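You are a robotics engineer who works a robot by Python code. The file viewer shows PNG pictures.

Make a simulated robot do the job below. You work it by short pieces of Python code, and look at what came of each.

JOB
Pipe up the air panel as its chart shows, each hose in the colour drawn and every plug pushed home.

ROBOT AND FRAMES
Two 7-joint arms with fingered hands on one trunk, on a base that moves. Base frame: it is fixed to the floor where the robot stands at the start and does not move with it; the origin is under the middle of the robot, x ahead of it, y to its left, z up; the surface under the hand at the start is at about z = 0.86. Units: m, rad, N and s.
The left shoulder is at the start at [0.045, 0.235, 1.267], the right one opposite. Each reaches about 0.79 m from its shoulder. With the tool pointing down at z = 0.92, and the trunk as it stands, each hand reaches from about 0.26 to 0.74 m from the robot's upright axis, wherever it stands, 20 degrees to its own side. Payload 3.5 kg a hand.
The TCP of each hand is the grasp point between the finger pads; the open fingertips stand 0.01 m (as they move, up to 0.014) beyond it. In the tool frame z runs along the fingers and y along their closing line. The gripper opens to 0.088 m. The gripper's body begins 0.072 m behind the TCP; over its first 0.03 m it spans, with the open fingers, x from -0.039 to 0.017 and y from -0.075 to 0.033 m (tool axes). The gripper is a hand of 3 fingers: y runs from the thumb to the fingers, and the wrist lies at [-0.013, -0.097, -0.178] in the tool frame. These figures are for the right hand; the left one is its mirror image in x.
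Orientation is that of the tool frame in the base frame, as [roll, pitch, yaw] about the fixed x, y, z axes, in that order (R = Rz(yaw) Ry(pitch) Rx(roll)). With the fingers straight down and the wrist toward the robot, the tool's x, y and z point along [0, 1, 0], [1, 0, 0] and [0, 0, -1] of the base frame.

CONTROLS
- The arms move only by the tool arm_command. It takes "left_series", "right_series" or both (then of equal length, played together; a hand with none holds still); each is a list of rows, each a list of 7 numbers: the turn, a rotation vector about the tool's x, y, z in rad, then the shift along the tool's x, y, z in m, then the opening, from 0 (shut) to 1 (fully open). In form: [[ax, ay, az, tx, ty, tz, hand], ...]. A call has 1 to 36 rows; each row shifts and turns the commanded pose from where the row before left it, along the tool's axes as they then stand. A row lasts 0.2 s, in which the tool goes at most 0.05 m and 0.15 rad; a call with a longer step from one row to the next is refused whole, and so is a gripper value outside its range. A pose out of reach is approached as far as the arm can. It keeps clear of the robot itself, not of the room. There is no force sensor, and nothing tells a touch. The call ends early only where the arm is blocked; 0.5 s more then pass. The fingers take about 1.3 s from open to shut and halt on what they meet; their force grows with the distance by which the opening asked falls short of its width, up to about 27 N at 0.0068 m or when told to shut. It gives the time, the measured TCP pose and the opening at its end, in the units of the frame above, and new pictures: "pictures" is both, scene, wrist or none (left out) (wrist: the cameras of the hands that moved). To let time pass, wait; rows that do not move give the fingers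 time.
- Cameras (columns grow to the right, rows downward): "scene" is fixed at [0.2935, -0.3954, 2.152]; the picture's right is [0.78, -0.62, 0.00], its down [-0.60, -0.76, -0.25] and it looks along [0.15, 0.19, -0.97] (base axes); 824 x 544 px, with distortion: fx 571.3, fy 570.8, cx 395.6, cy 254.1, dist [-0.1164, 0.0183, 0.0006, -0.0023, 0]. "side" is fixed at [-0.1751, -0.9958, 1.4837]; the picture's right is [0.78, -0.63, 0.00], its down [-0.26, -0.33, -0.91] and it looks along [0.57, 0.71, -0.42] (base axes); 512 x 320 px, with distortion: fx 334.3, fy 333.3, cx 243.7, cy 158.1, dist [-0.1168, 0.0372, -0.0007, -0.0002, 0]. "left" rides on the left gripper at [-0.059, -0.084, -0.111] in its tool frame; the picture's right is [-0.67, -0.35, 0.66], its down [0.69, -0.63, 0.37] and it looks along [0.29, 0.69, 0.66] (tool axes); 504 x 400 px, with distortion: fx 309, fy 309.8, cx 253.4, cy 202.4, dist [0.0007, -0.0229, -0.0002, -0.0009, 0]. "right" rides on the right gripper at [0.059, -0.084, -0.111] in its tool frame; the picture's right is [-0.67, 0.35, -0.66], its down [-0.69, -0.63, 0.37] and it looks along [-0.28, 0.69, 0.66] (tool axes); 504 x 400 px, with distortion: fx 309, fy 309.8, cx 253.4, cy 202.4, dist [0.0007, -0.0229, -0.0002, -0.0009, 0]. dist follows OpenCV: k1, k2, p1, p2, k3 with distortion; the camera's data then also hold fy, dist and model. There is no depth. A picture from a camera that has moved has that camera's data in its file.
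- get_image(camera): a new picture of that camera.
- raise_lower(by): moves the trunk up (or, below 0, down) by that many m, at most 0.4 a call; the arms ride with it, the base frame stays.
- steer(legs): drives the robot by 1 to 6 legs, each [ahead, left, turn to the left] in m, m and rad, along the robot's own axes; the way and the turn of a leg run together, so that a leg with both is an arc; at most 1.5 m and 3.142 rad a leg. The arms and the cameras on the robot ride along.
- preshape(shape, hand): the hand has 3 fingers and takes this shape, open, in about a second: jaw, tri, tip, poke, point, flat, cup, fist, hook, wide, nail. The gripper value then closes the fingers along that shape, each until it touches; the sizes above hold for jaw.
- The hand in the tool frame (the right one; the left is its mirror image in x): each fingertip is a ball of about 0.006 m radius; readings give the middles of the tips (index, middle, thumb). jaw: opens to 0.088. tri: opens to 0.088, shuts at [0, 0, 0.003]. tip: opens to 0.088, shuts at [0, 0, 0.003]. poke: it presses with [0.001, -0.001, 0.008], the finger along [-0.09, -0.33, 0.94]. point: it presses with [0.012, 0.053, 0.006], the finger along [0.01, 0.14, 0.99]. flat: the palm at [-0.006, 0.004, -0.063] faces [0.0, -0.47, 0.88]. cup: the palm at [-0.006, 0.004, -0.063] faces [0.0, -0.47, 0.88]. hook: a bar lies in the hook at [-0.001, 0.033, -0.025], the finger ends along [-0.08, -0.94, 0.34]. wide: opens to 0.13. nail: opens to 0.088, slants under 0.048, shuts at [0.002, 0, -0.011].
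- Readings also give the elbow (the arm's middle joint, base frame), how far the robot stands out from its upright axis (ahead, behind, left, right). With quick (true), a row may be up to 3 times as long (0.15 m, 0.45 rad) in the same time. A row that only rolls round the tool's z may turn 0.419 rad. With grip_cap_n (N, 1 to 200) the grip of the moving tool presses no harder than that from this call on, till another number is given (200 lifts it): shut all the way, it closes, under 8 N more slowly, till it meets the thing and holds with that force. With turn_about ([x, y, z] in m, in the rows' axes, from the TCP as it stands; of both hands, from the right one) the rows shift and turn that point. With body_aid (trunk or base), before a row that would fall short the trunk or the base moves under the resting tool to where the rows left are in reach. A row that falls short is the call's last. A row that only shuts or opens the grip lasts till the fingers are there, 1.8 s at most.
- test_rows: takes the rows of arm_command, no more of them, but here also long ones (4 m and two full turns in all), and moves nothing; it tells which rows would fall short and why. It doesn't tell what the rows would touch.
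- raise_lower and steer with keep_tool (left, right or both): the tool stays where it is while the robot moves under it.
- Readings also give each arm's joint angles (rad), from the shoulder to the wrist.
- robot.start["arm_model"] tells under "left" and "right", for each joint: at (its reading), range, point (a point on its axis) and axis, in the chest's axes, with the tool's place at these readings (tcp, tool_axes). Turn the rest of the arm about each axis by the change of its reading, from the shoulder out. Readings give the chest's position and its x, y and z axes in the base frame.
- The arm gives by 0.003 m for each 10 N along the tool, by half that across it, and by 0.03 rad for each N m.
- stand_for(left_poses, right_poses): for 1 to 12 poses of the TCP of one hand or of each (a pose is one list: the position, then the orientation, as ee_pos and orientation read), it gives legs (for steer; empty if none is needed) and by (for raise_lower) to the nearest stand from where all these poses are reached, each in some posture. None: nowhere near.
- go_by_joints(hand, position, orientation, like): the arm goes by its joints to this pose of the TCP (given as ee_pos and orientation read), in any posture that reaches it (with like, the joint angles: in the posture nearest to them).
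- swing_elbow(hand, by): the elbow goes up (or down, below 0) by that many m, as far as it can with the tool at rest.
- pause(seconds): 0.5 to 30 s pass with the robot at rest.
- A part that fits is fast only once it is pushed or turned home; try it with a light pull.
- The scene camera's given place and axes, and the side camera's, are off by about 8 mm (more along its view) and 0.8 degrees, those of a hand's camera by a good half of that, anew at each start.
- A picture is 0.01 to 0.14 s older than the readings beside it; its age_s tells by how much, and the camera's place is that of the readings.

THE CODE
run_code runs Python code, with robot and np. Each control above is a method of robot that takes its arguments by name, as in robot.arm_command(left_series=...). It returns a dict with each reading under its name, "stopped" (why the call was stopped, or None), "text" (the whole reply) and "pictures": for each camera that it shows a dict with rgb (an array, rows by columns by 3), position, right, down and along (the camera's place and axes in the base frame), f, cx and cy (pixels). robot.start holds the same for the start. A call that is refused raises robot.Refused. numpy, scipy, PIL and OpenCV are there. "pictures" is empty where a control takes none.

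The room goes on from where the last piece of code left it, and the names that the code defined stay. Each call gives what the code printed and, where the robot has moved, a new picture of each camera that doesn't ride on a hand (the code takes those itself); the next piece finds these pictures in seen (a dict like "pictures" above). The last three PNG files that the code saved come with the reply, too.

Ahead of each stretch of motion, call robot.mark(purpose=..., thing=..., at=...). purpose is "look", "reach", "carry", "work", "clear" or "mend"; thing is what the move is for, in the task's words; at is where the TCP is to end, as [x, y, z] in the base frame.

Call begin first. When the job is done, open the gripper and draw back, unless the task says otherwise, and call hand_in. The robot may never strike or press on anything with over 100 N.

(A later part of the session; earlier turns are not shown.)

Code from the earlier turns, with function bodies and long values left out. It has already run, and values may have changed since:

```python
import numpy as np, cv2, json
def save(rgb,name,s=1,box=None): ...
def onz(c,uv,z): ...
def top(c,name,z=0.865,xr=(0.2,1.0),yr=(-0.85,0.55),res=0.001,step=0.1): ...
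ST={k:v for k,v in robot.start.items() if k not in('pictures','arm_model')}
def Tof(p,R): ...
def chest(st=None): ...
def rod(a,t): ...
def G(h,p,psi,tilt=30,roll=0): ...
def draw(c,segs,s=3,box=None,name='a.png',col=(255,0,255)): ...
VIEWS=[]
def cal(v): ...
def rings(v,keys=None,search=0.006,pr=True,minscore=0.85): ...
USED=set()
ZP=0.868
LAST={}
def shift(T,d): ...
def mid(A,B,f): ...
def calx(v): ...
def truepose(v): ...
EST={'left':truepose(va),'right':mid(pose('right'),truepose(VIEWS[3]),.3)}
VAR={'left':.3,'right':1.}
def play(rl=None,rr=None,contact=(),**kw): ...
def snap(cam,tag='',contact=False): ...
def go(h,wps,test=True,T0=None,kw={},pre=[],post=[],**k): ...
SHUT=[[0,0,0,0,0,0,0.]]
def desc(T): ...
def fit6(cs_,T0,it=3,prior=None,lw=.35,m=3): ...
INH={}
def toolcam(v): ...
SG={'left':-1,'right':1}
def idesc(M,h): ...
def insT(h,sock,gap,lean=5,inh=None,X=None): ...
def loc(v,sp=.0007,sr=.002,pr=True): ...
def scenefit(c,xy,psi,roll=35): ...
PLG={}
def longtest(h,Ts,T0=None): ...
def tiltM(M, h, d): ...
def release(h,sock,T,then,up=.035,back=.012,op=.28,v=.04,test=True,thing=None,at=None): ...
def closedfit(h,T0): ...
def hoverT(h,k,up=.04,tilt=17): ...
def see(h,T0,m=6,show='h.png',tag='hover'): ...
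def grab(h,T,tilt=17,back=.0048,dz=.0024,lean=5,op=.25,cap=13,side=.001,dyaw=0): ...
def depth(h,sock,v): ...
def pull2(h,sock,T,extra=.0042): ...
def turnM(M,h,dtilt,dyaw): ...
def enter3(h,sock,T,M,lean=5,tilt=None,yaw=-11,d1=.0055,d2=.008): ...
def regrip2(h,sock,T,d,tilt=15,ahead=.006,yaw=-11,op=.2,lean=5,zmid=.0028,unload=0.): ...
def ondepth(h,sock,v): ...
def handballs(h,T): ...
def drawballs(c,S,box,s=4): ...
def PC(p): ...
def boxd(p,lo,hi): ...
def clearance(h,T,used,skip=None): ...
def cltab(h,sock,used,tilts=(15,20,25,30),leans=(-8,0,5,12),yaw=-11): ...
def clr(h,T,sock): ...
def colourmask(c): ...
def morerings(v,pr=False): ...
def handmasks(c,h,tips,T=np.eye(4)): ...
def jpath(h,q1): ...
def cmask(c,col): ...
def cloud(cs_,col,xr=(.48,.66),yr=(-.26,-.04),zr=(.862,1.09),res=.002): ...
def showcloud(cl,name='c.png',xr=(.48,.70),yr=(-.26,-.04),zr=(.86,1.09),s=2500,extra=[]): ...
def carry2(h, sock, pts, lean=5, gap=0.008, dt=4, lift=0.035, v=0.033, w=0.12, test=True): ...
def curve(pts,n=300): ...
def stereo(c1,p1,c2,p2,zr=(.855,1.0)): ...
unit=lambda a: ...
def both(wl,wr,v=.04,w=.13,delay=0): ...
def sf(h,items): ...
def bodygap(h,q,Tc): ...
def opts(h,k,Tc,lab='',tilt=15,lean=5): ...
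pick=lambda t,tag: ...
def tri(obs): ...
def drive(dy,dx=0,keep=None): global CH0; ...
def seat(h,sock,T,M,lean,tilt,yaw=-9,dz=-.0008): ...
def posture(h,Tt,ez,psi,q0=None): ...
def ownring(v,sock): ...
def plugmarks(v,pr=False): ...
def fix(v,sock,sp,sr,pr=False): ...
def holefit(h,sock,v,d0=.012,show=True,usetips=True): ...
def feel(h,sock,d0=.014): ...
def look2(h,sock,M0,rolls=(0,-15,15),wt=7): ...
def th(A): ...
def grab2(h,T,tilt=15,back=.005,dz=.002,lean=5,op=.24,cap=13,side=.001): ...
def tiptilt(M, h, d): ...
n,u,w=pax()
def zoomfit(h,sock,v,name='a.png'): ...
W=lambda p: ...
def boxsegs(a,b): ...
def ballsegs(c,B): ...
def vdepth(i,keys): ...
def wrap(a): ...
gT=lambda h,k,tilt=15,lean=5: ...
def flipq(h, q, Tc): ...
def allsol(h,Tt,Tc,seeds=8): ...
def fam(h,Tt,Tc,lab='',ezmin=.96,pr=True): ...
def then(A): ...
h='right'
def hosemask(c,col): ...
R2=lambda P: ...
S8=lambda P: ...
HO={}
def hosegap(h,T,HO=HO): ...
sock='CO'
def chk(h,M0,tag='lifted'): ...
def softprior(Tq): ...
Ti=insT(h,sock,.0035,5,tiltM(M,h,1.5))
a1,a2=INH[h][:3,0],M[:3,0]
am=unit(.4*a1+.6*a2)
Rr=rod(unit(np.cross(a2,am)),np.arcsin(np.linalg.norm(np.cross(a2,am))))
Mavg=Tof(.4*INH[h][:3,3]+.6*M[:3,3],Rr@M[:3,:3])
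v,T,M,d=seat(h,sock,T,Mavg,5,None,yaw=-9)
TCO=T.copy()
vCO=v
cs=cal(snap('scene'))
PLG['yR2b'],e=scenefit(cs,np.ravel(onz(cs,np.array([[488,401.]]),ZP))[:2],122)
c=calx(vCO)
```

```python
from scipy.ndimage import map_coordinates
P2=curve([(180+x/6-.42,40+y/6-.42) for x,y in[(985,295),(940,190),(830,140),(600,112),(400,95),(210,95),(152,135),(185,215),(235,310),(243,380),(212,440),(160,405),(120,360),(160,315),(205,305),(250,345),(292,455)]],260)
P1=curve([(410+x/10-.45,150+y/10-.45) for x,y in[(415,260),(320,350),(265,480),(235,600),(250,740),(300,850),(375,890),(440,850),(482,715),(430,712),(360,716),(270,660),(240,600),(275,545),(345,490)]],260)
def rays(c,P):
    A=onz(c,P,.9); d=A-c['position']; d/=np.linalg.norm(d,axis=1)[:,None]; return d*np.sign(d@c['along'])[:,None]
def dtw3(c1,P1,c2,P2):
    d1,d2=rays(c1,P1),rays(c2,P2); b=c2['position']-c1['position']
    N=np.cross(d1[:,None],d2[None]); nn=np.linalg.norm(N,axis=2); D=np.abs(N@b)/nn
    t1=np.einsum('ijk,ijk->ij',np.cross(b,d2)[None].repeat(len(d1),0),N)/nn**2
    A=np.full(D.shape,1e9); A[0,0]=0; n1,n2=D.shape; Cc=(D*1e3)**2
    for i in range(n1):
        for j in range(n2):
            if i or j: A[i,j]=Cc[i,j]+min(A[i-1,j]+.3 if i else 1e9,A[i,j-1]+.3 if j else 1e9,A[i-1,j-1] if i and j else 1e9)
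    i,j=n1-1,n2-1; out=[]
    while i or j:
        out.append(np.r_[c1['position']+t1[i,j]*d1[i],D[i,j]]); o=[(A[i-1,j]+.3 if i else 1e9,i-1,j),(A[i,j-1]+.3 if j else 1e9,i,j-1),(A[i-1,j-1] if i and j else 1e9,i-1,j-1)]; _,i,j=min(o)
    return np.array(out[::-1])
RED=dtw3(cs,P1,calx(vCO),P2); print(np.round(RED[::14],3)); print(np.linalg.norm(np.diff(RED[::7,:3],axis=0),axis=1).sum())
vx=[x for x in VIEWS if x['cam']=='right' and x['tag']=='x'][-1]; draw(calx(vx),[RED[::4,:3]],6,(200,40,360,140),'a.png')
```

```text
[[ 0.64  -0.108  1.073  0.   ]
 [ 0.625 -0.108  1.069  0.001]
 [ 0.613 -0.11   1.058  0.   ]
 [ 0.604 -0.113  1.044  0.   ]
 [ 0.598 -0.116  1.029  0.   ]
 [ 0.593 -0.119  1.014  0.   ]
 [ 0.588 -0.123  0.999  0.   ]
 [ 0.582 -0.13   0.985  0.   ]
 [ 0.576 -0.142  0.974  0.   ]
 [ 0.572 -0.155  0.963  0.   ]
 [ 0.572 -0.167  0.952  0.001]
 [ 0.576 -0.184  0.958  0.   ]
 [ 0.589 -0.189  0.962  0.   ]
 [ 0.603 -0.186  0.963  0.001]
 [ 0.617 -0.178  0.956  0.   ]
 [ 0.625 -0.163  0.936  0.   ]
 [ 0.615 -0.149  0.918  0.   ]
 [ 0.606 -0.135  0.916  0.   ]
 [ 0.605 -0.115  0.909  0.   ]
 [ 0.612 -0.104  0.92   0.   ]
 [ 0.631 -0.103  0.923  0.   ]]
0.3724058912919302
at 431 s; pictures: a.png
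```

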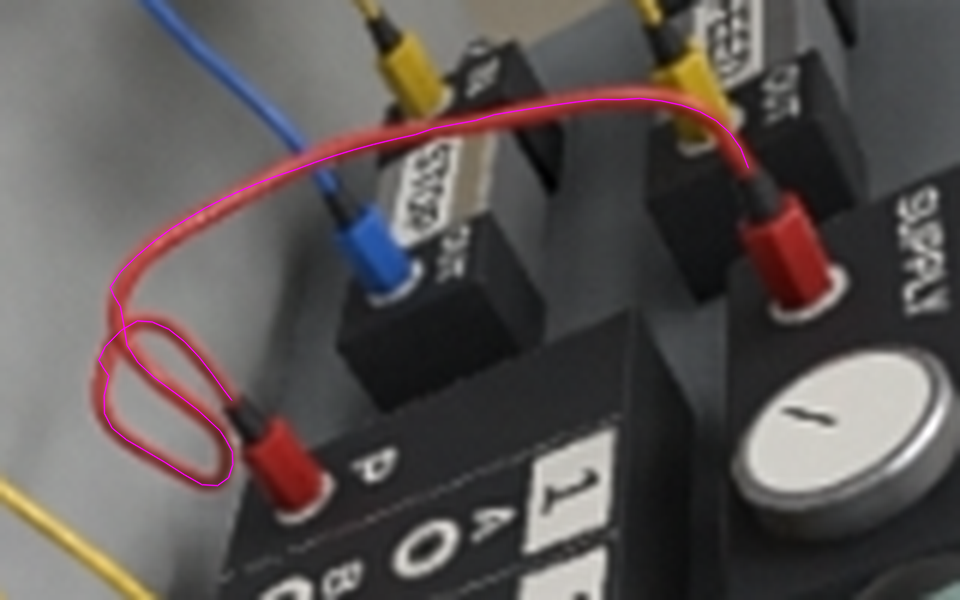

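```python
h='right'; fam(h,gT(h,'yR2b',12),chest(),'yR2b')
H=hoverT(h,'yR2b',.042,13); Tg=gT(h,'yR2b',13)
def then(A):
    B1=mid(A,H,.2); B1[:3,3]=[.565,-.41,1.09]
    B2=mid(A,H,.8); B2[:3,3]=[.45,-.50,1.0]
    return [(B1,.24),(B2,.24),(H,.24,.6)]
A=shift(TCO,w*.036-n*.02); print(longtest(h,[A]+[x[0] for x in then(A)]+[Tg]))
HO['CI']=HO['CI']; print([hosegap(h,x[0]) for x in then(A)],hosegap(h,Tg))
hl='left'; pr_=np.array([.5725,-.158,.962]); Tpin=G(hl,pr_+[0,0,-.006],85,22,SG[hl]*5); Hl=shift(Tpin,[-.003,-.008,.045])
Bl=mid(EST[hl],Hl,.7); Bl[:3,3]=[.525,-.135,1.06]
Thold=G(hl,np.array([.565,-.045,.985]),10,18,SG[hl]*5); Tm=mid(Tpin,Thold,.5); Tm[:3,3]=[.545,-.105,.972]
print(longtest(hl,[Bl,Hl,Tpin,Tm,Thold]))
HR={'red':RED[::12]}
print([hosegap(hl,x,HR) for x in(mid(EST[hl],Bl,.5),Bl,mid(Bl,Hl,.5),Hl)],[clr(hl,x,None) for x in(Tpin,Thold)])
```

```text
yR2b right   [-1] 0.00 [2.24, -0.12, 2.56, 1.61, -2.1, -1.64, 2.31] elb [0.35, -0.3, 1.17]  [+1] 0.60 [1.9, 1.11, -1.96, 1.62, -1.85, 2.22, -0.83] elb [0.34, -0.62, 1.17]
every row is in reach
['EI 159 CI 92 EO 160', 'EI 122 CI 86 EO 187', 'EI 78 CI 19 EO 144'] EI 50 CI 25 EO 113
every row is in reach
['red 75', 'red 62', 'red 39', 'red 24'] ['plugs 63 valves 75 gauge 76', 'plugs 69 valves 99 cyl 100']
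at 431 s; pictures: scene, side
```

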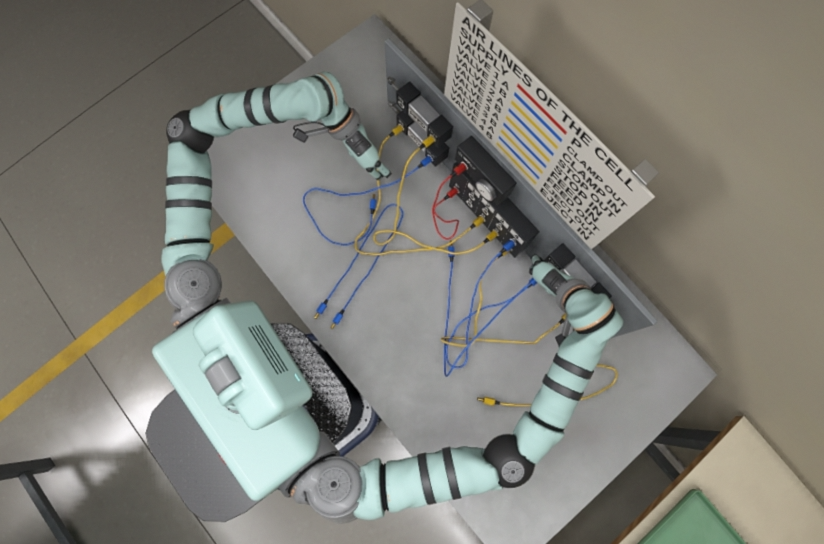

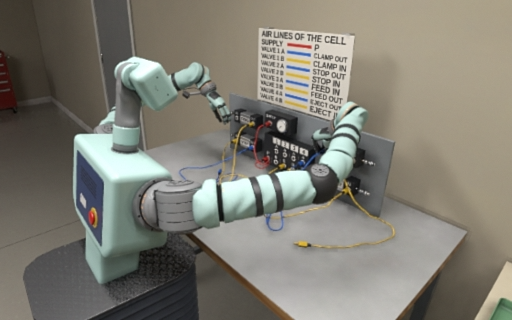

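```python
h='right'
release(h,'CO',TCO,then,op=.26,up=.036,back=.02,thing='yellow hose plug',at=Tg[:3,3]); LAST['thing']='yellow hose plug'
robot.mark(purpose='reach',thing='red hose (to hold it aside)',at=list(Tpin[:3,3]))
go(hl,[(Bl,.3),(Hl,.3,.6)],v=.04)
v,Tp,e=see(h,PLG['yR2b'])
vl=snap(hl,'red'); rings(vl,pr=False,minscore=.9)
if vl['rings']: loc(vl); EST[hl]=truepose(vl); VAR[hl]=.2
draw(calx(vl),[RED[::4,:3]],2,None,'w.png')
```

```text
right at [ 0.4368 -0.5174  0.9132] err mm [-1.48  0.38  0.27] mrad [ 7.4  3.5 -0.9] open 0.0213 
  q [1.934, 1.168, -1.883, 1.646, -1.957, 2.424, -0.953] elbow [0.322, -0.6322, 1.1849] chest [0.038, -0.2148, 1.091]
left at [ 0.5691 -0.1689  1.0015] err mm [-0.4 -2.9  0.5] mrad [ 0.7  3.2 -2.4] open 0.027 
  q [2.077, 0.7, -1.55, 1.73, 1.723, -1.892, 1.901] elbow [0.3763, 0.062, 1.2124] chest [0.0383, -0.2156, 1.0912]
plug c [ 0.4357 -0.5152  0.8686] yaw 129.7 pitch 0.0 roll 10.2 tip [ 0.4182 -0.4942  0.8686] e 0.80 moved 1.6 mm
loc left ['1B', '2A', '3A', 'FI'] tcp shift mm [-0.09 -0.04  0.23] rot [-0.3 -0.1  0.3] max px 0.06
at 440 s; pictures: scene, side, h.png, w.png
```

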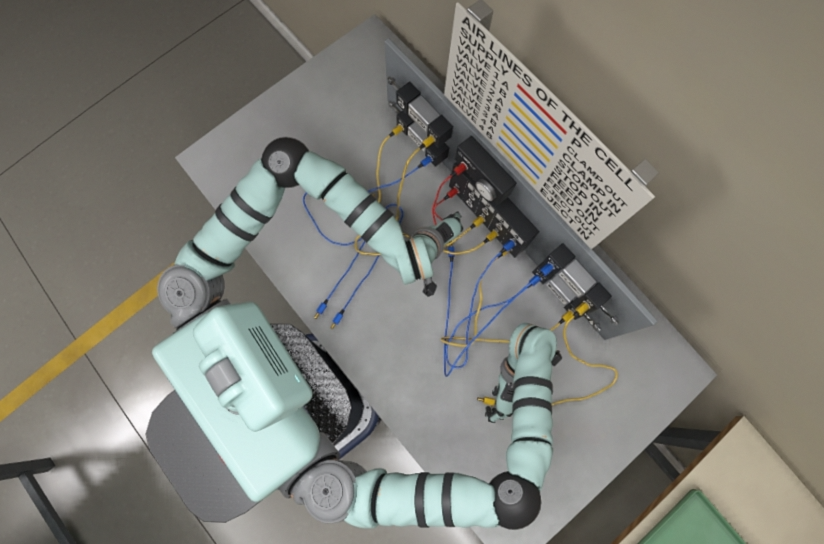

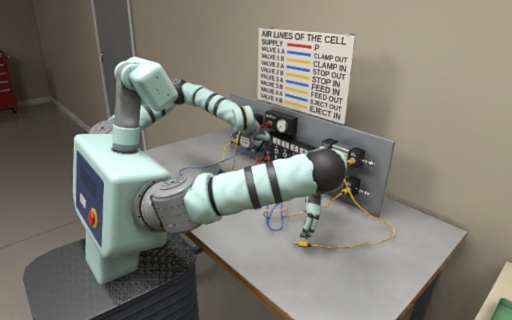

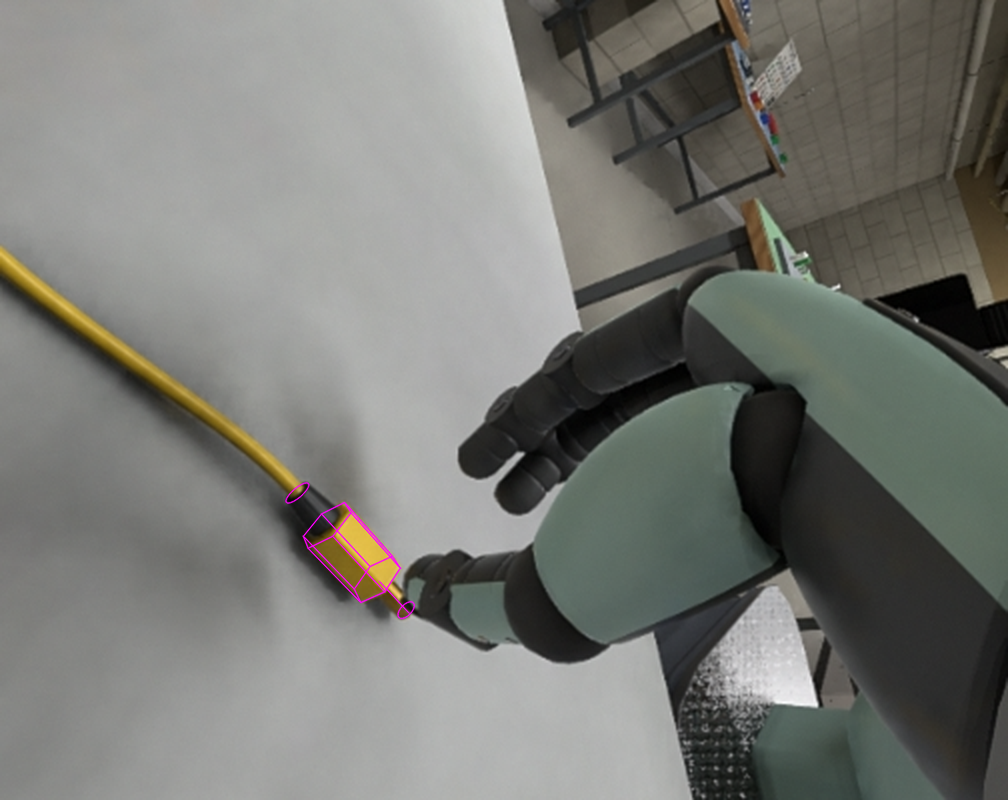

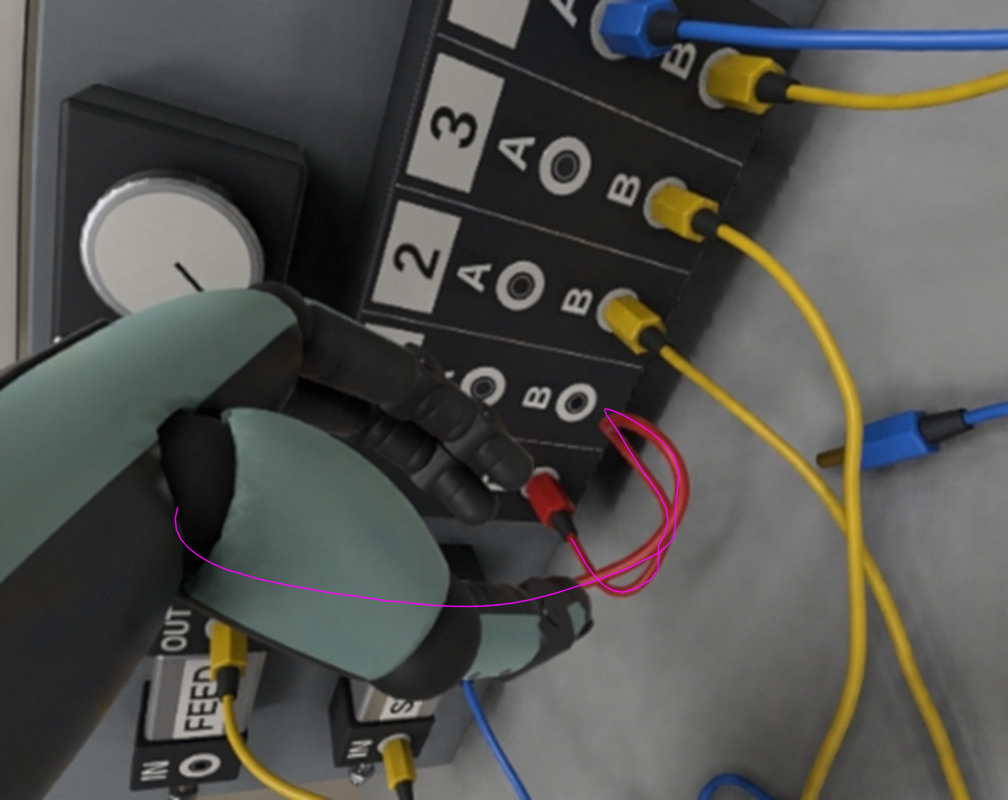

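```python
Tpin=shift(Tpin,[0,0,-.003])
go(hl,[(Tpin,.3,.6)],v=.02); play(rl=SHUT,contact=(hl,),grip_cap_n=5)
vl=snap(hl,'redpinch'); save(cv2.resize(vl['rgb'],None,fx=2,fy=2,interpolation=cv2.INTER_CUBIC),'w.png'); print(ST['left_opening'],ST['left_fingertips'])
```

```text
left at [ 0.5725 -0.1584  0.9518] err mm [ 0.  -0.4 -1.2] mrad [-1.4  1.5 -4.2] open 0.027 
  q [1.986, 0.698, -1.588, 1.766, 1.599, -1.841, 1.936] elbow [0.3839, 0.0674, 1.1878] chest [0.0382, -0.2154, 1.0912]
0.0 [[-0.0046, 0.0015, 0.0035], [0.0088, -0.0006, 0.004], [0.0005, -0.006, 0.0022]]
at 444 s; pictures: scene, side, w.png
```

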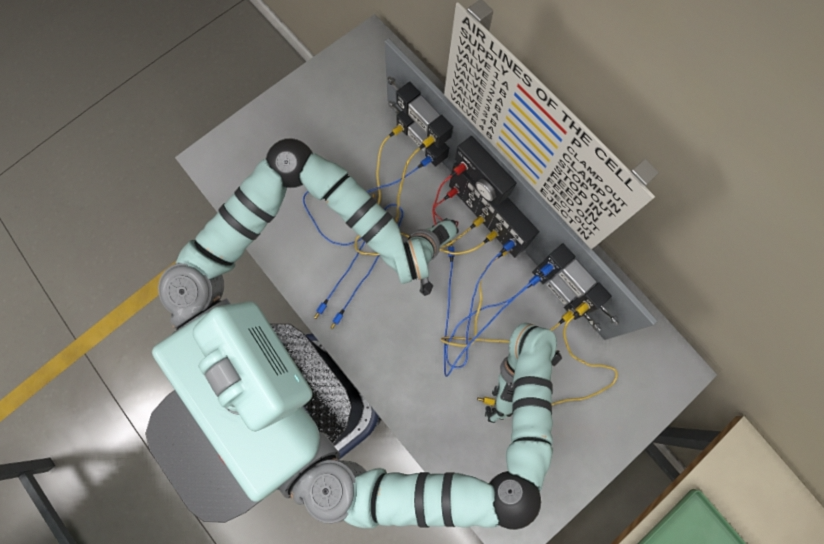

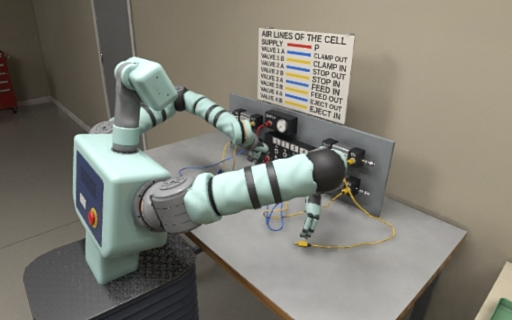

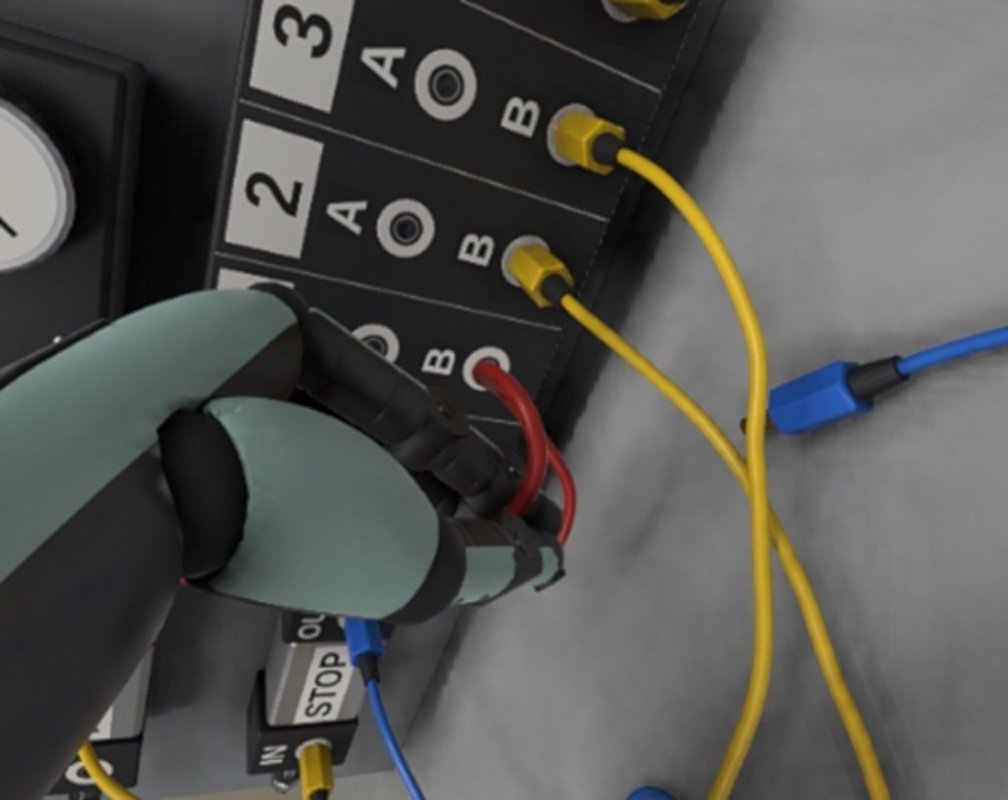

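```python
Tm=mid(Tpin,Thold,.5); Tm[:3,3]=[.555,-.105,.968]
robot.mark(purpose='work',thing='red hose (hold it aside)',at=list(Thold[:3,3]))
go(hl,[(Tm,0),(Thold,0,.7)],v=.025,w=.11)
vl=snap(hl,'redhold'); save(cv2.resize(vl['rgb'],None,fx=2,fy=2,interpolation=cv2.INTER_CUBIC),'w.png')
cs=cal(snap('scene')); draw(cs,[],6,(350,130,530,290),'s1.png')
```

```text
left at [ 0.5649 -0.044   0.9848] err mm [-0.1  1.  -0.2] mrad [-2.6 -5.7  6. ] open 0.0 
  q [1.578, 1.34, -1.201, 1.817, 2.159, -0.929, -0.482] elbow [0.2832, 0.2479, 1.1459] chest [0.0372, -0.2155, 1.0922]
at 448 s; pictures: scene, side, w.png, s1.png
```

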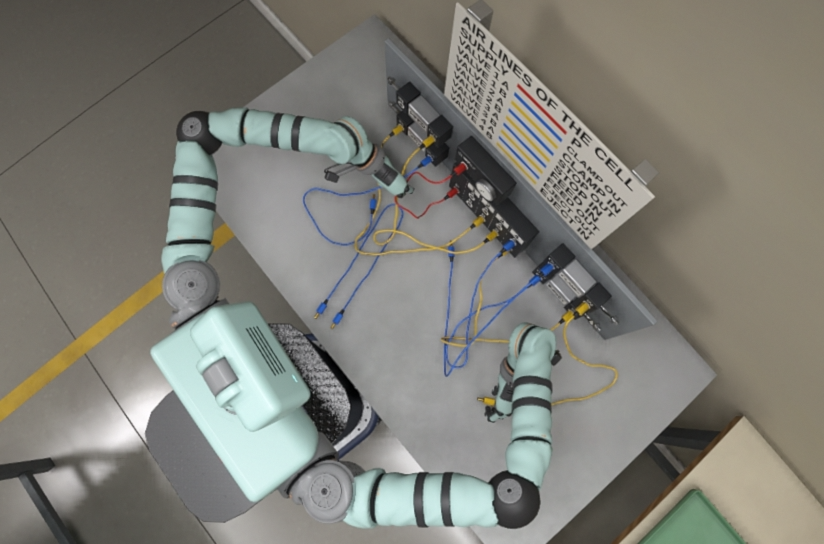

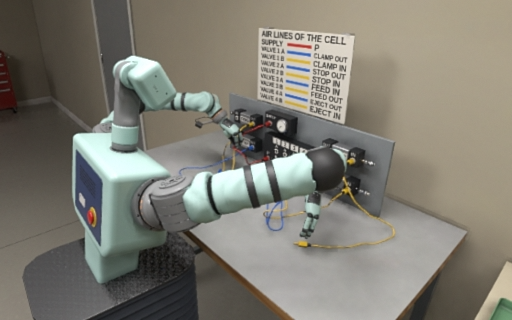

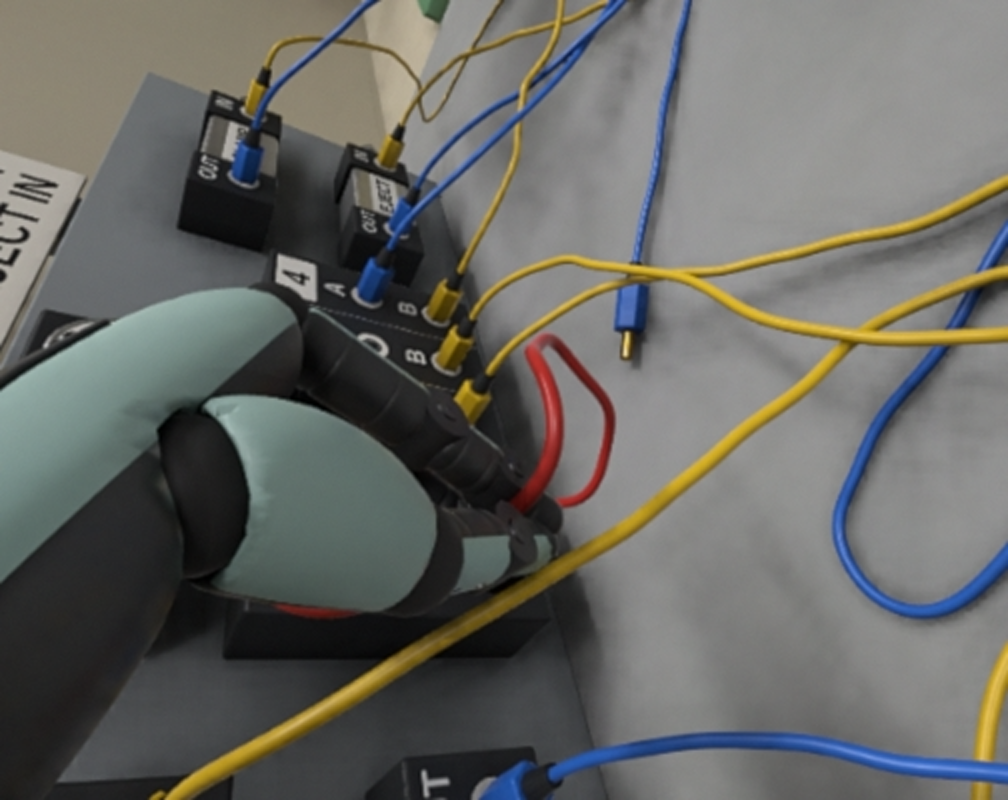

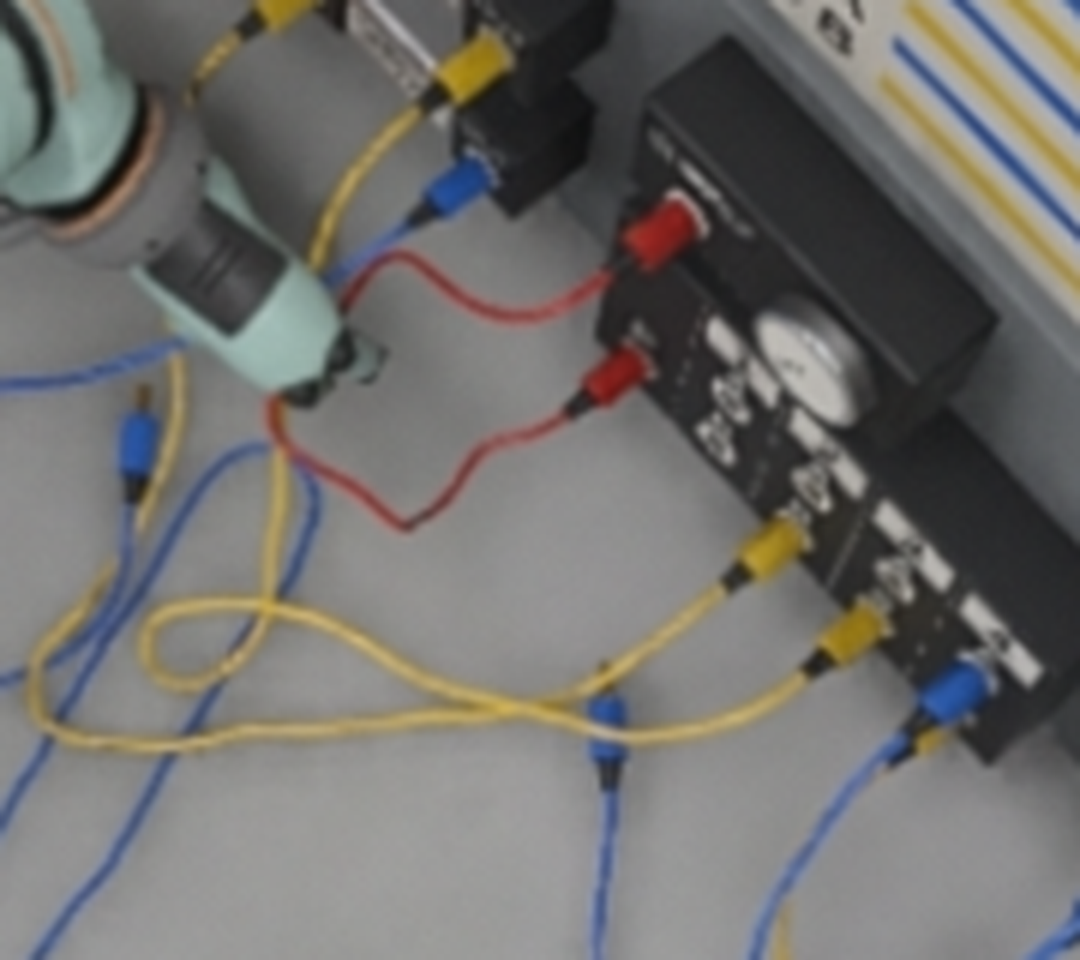

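```python
h='right'; LAST['thing']='yellow hose plug'
c=calx(v); c['occ'],c['nolum']=handmasks(toolcam(v),h,v['tips'])
def softprior(Tq): return np.r_[np.full(25,(Tq[2,3]-.869)/.0007),np.full(4,np.degrees(Tq[2,0])/3)]
Tq,e,sd=fit6([c],Tp,prior=softprior,m=6); print(desc(Tq),e)
out=grab(h,Tq,tilt=16,back=.0054,dz=.002,lean=5,op=.24,cap=13,side=.0005); print(ST['right_opening'])
```

```text
c [ 0.4363 -0.5152  0.8693] yaw 129.9 pitch -0.2 roll 10.0 tip [ 0.4188 -0.4943  0.8691] 0.8066579124992072
right at [ 0.4398 -0.5203  0.8727] err mm [ 0.4  -0.61  2.17] mrad [-4.1 -4.7 -0.5] open 0.0203 
  q [1.815, 1.124, -1.861, 1.578, -1.932, 2.335, -0.939] elbow [0.3325, -0.6279, 1.1623] chest [0.037, -0.2152, 1.0923]
closed c(mm) [-4.5  0.1  4.1] tilt 16.1 yaw 4.6 tip(mm) [-30.7   2.3  11.7] e 0.91 tips [[-8.4, 10.5, -2.2], [4.8, 8.7, 2.8], [-4.8, -11.3, -1.0]] c [ 0.4356 -0.5155  0.8685] yaw 134.5 pitch 0.2 roll 59.0 
[[0.0053, 0.0097, 0.0031], [-0.0096, 0.011, 0.0028], [-0.0006, -0.0109, 0.0017]]
0.0093
at 450 s; pictures: scene, side, a.png
```

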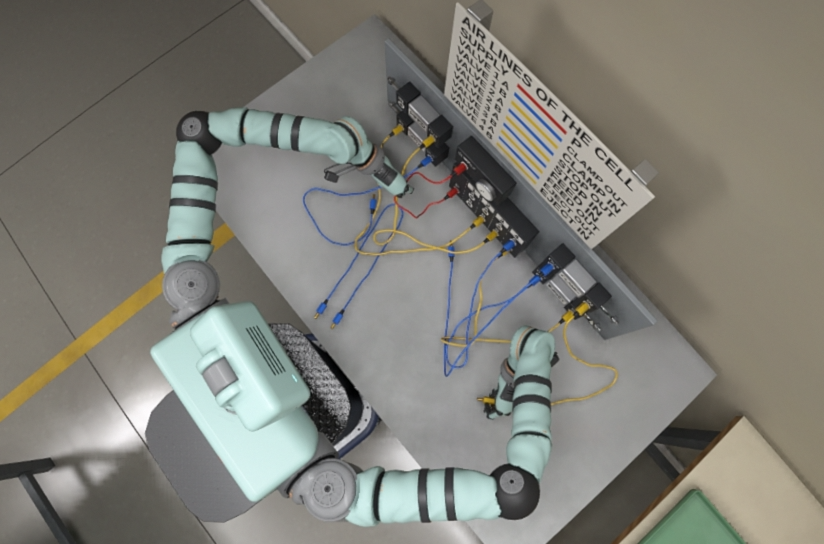

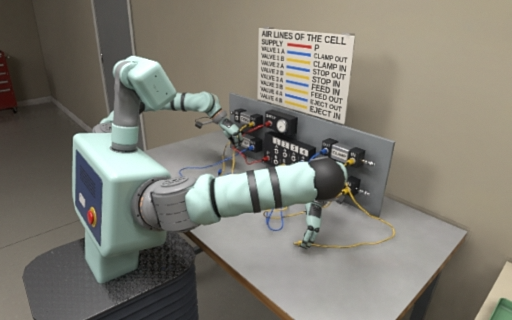

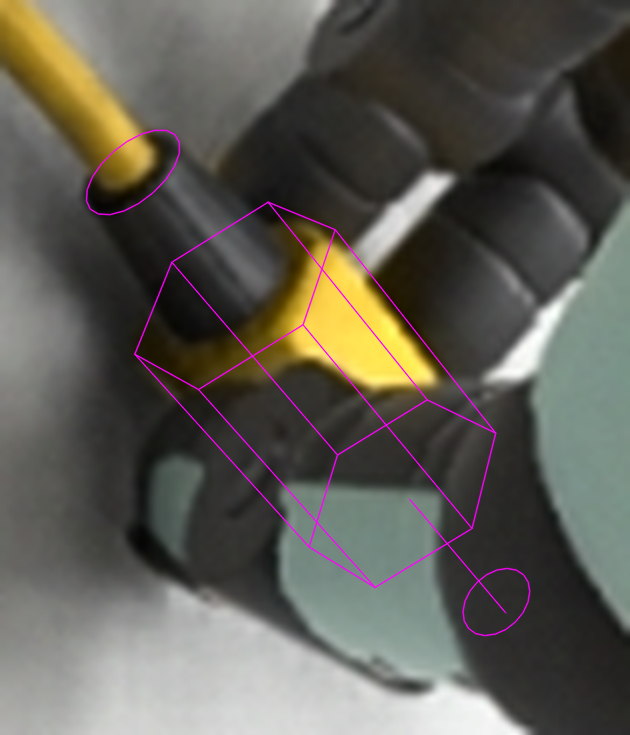

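```python
sock='1B'; Mh=chk(h,INH[h],'closed'); INH[h]=Mh
pts=[(.12,np.array([.435,-.47,.995]),.9),(.5,np.array([.455,-.33,1.02]),1),(.9,np.array([.515,-.205,.98]),.9),(1,lambda p:p+[-.052,-.005,.014],.7)]
print(carry2(h,sock,pts,lean=5,dt=2,lift=.035,test='show'))
```

```text
in hand c(mm) [-5.3 -1.2  2.6] tilt 10.3 yaw -0.0 tip(mm) [-32.2  -1.3   7.5] e 0.88 tips [[-10.1, 11.2, -2.2], [4.0, 11.4, 1.2], [-4.5, -9.9, -1.5]] c [ 0.4365 -0.5143  0.8701] yaw 129.4 pitch 5.5 roll 3.4 
opening 0.0093
clear: [['plugs', '123'], ['plugs', '124'], ['plugs', '52'], ['plugs', '15']]
[[-0.977  -0.1817 -0.1113 -0.0053]
 [-0.0005  0.5244 -0.8515 -0.0012]
 [ 0.2131 -0.8319 -0.5124  0.0027]
 [ 0.      0.      0.      1.    ]]
at 450 s; pictures: scene, side, a.png, w.png
```

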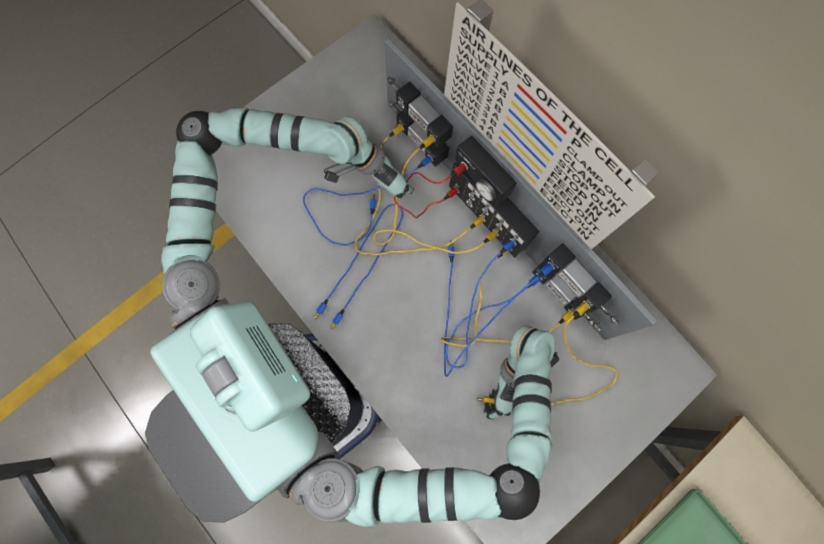

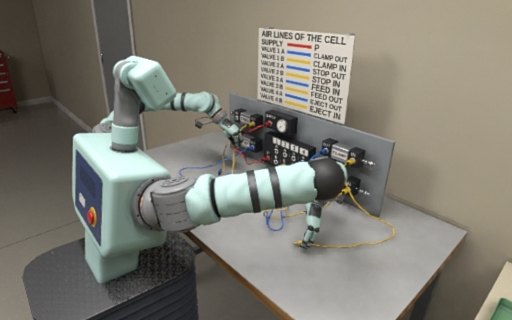

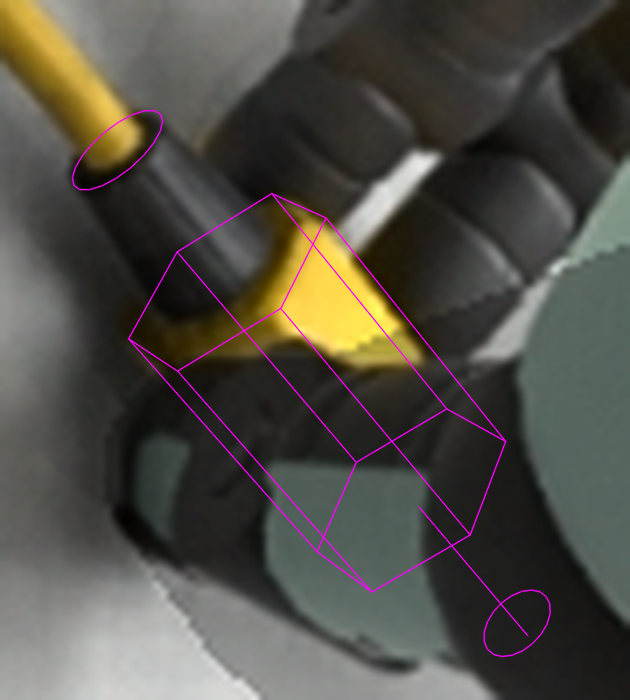

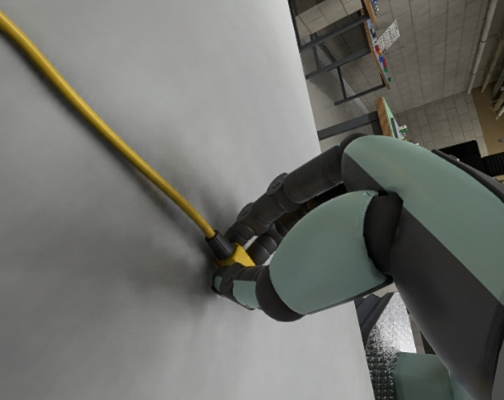

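```python
Mx=carry2(h,sock,pts,lean=5,dt=5,lift=.035,gap=.009)
v,T,M=look2(h,sock,INH[h]); print(ST['right_opening'])
```

```text
clear: [['plugs', '126'], ['plugs', '124'], ['plugs', '53'], ['plugs', '16']]
right at [ 0.6351 -0.1462  0.9228] err mm [-1.08  0.9  -1.87] mrad [-0.8  1.1  7. ] open 0.0093 
  q [1.754, 0.51, -1.356, 1.04, -1.372, 0.958, 1.925] elbow [0.3968, -0.4649, 1.1068] chest [0.0395, -0.2144, 1.091]
loc right ['FI', '1A', '1B'] tcp shift mm [0.36 0.49 0.69] rot [-1.  -0.5  0.2] max px 0.10
in hand c(mm) [-2.1 -0.7  4.7] tilt 27.7 yaw 6.3 tip(mm) [-26.2   2.4  17.4] e 1.01 tips [[-5.8, 11.3, -1.4], [6.5, 9.1, 5.8], [-3.6, -10.2, 0.2]] c [ 0.6391 -0.1465  0.9184] yaw 9.6 pitch -11.9 roll 54.9 
1B: tip depth -12.5 right -5.9 up -9.5 mm | axis right -7.8 up -11.8 deg
0.0093
at 457 s; pictures: scene, side, a.png, w.png
```

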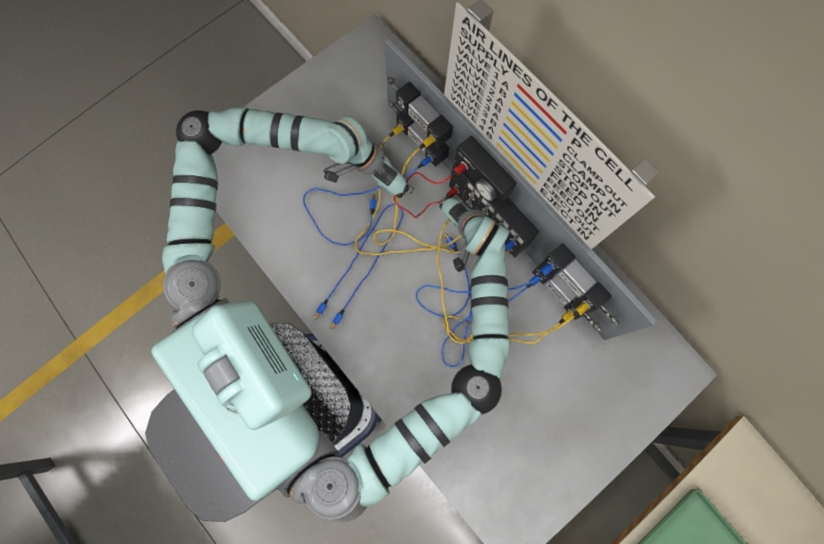

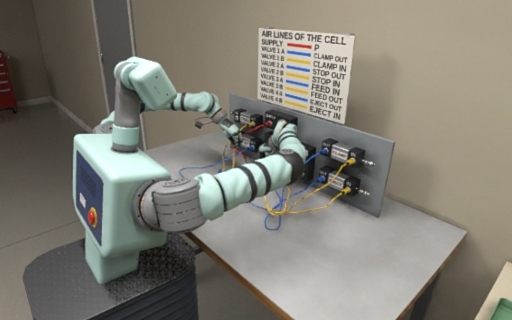

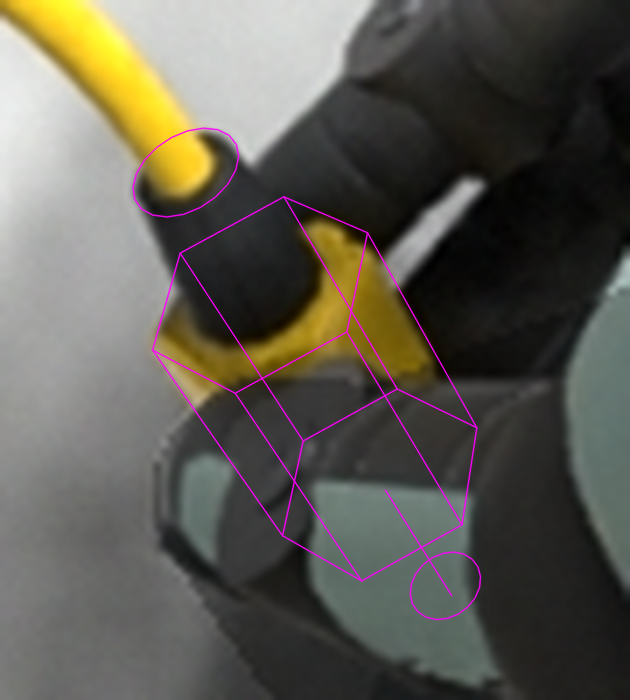

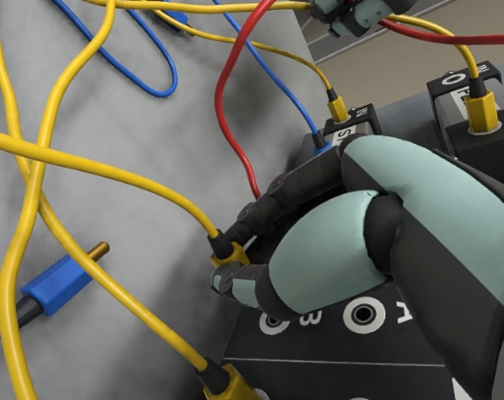

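```python
cs=cal(snap('scene')); draw(cs,[],6,(390,180,610,390),'s1.png')
vl=snap(hl,'x'); save(cv2.resize(vl['rgb'],None,fx=2.5,fy=2.5,interpolation=cv2.INTER_CUBIC),'w.png')
cd=cal(snap('side')); draw(cd,[],9,(220,130,370,240),'s2.png')
```

```text
at 457 s; pictures: s1.png, w.png, s2.png
```

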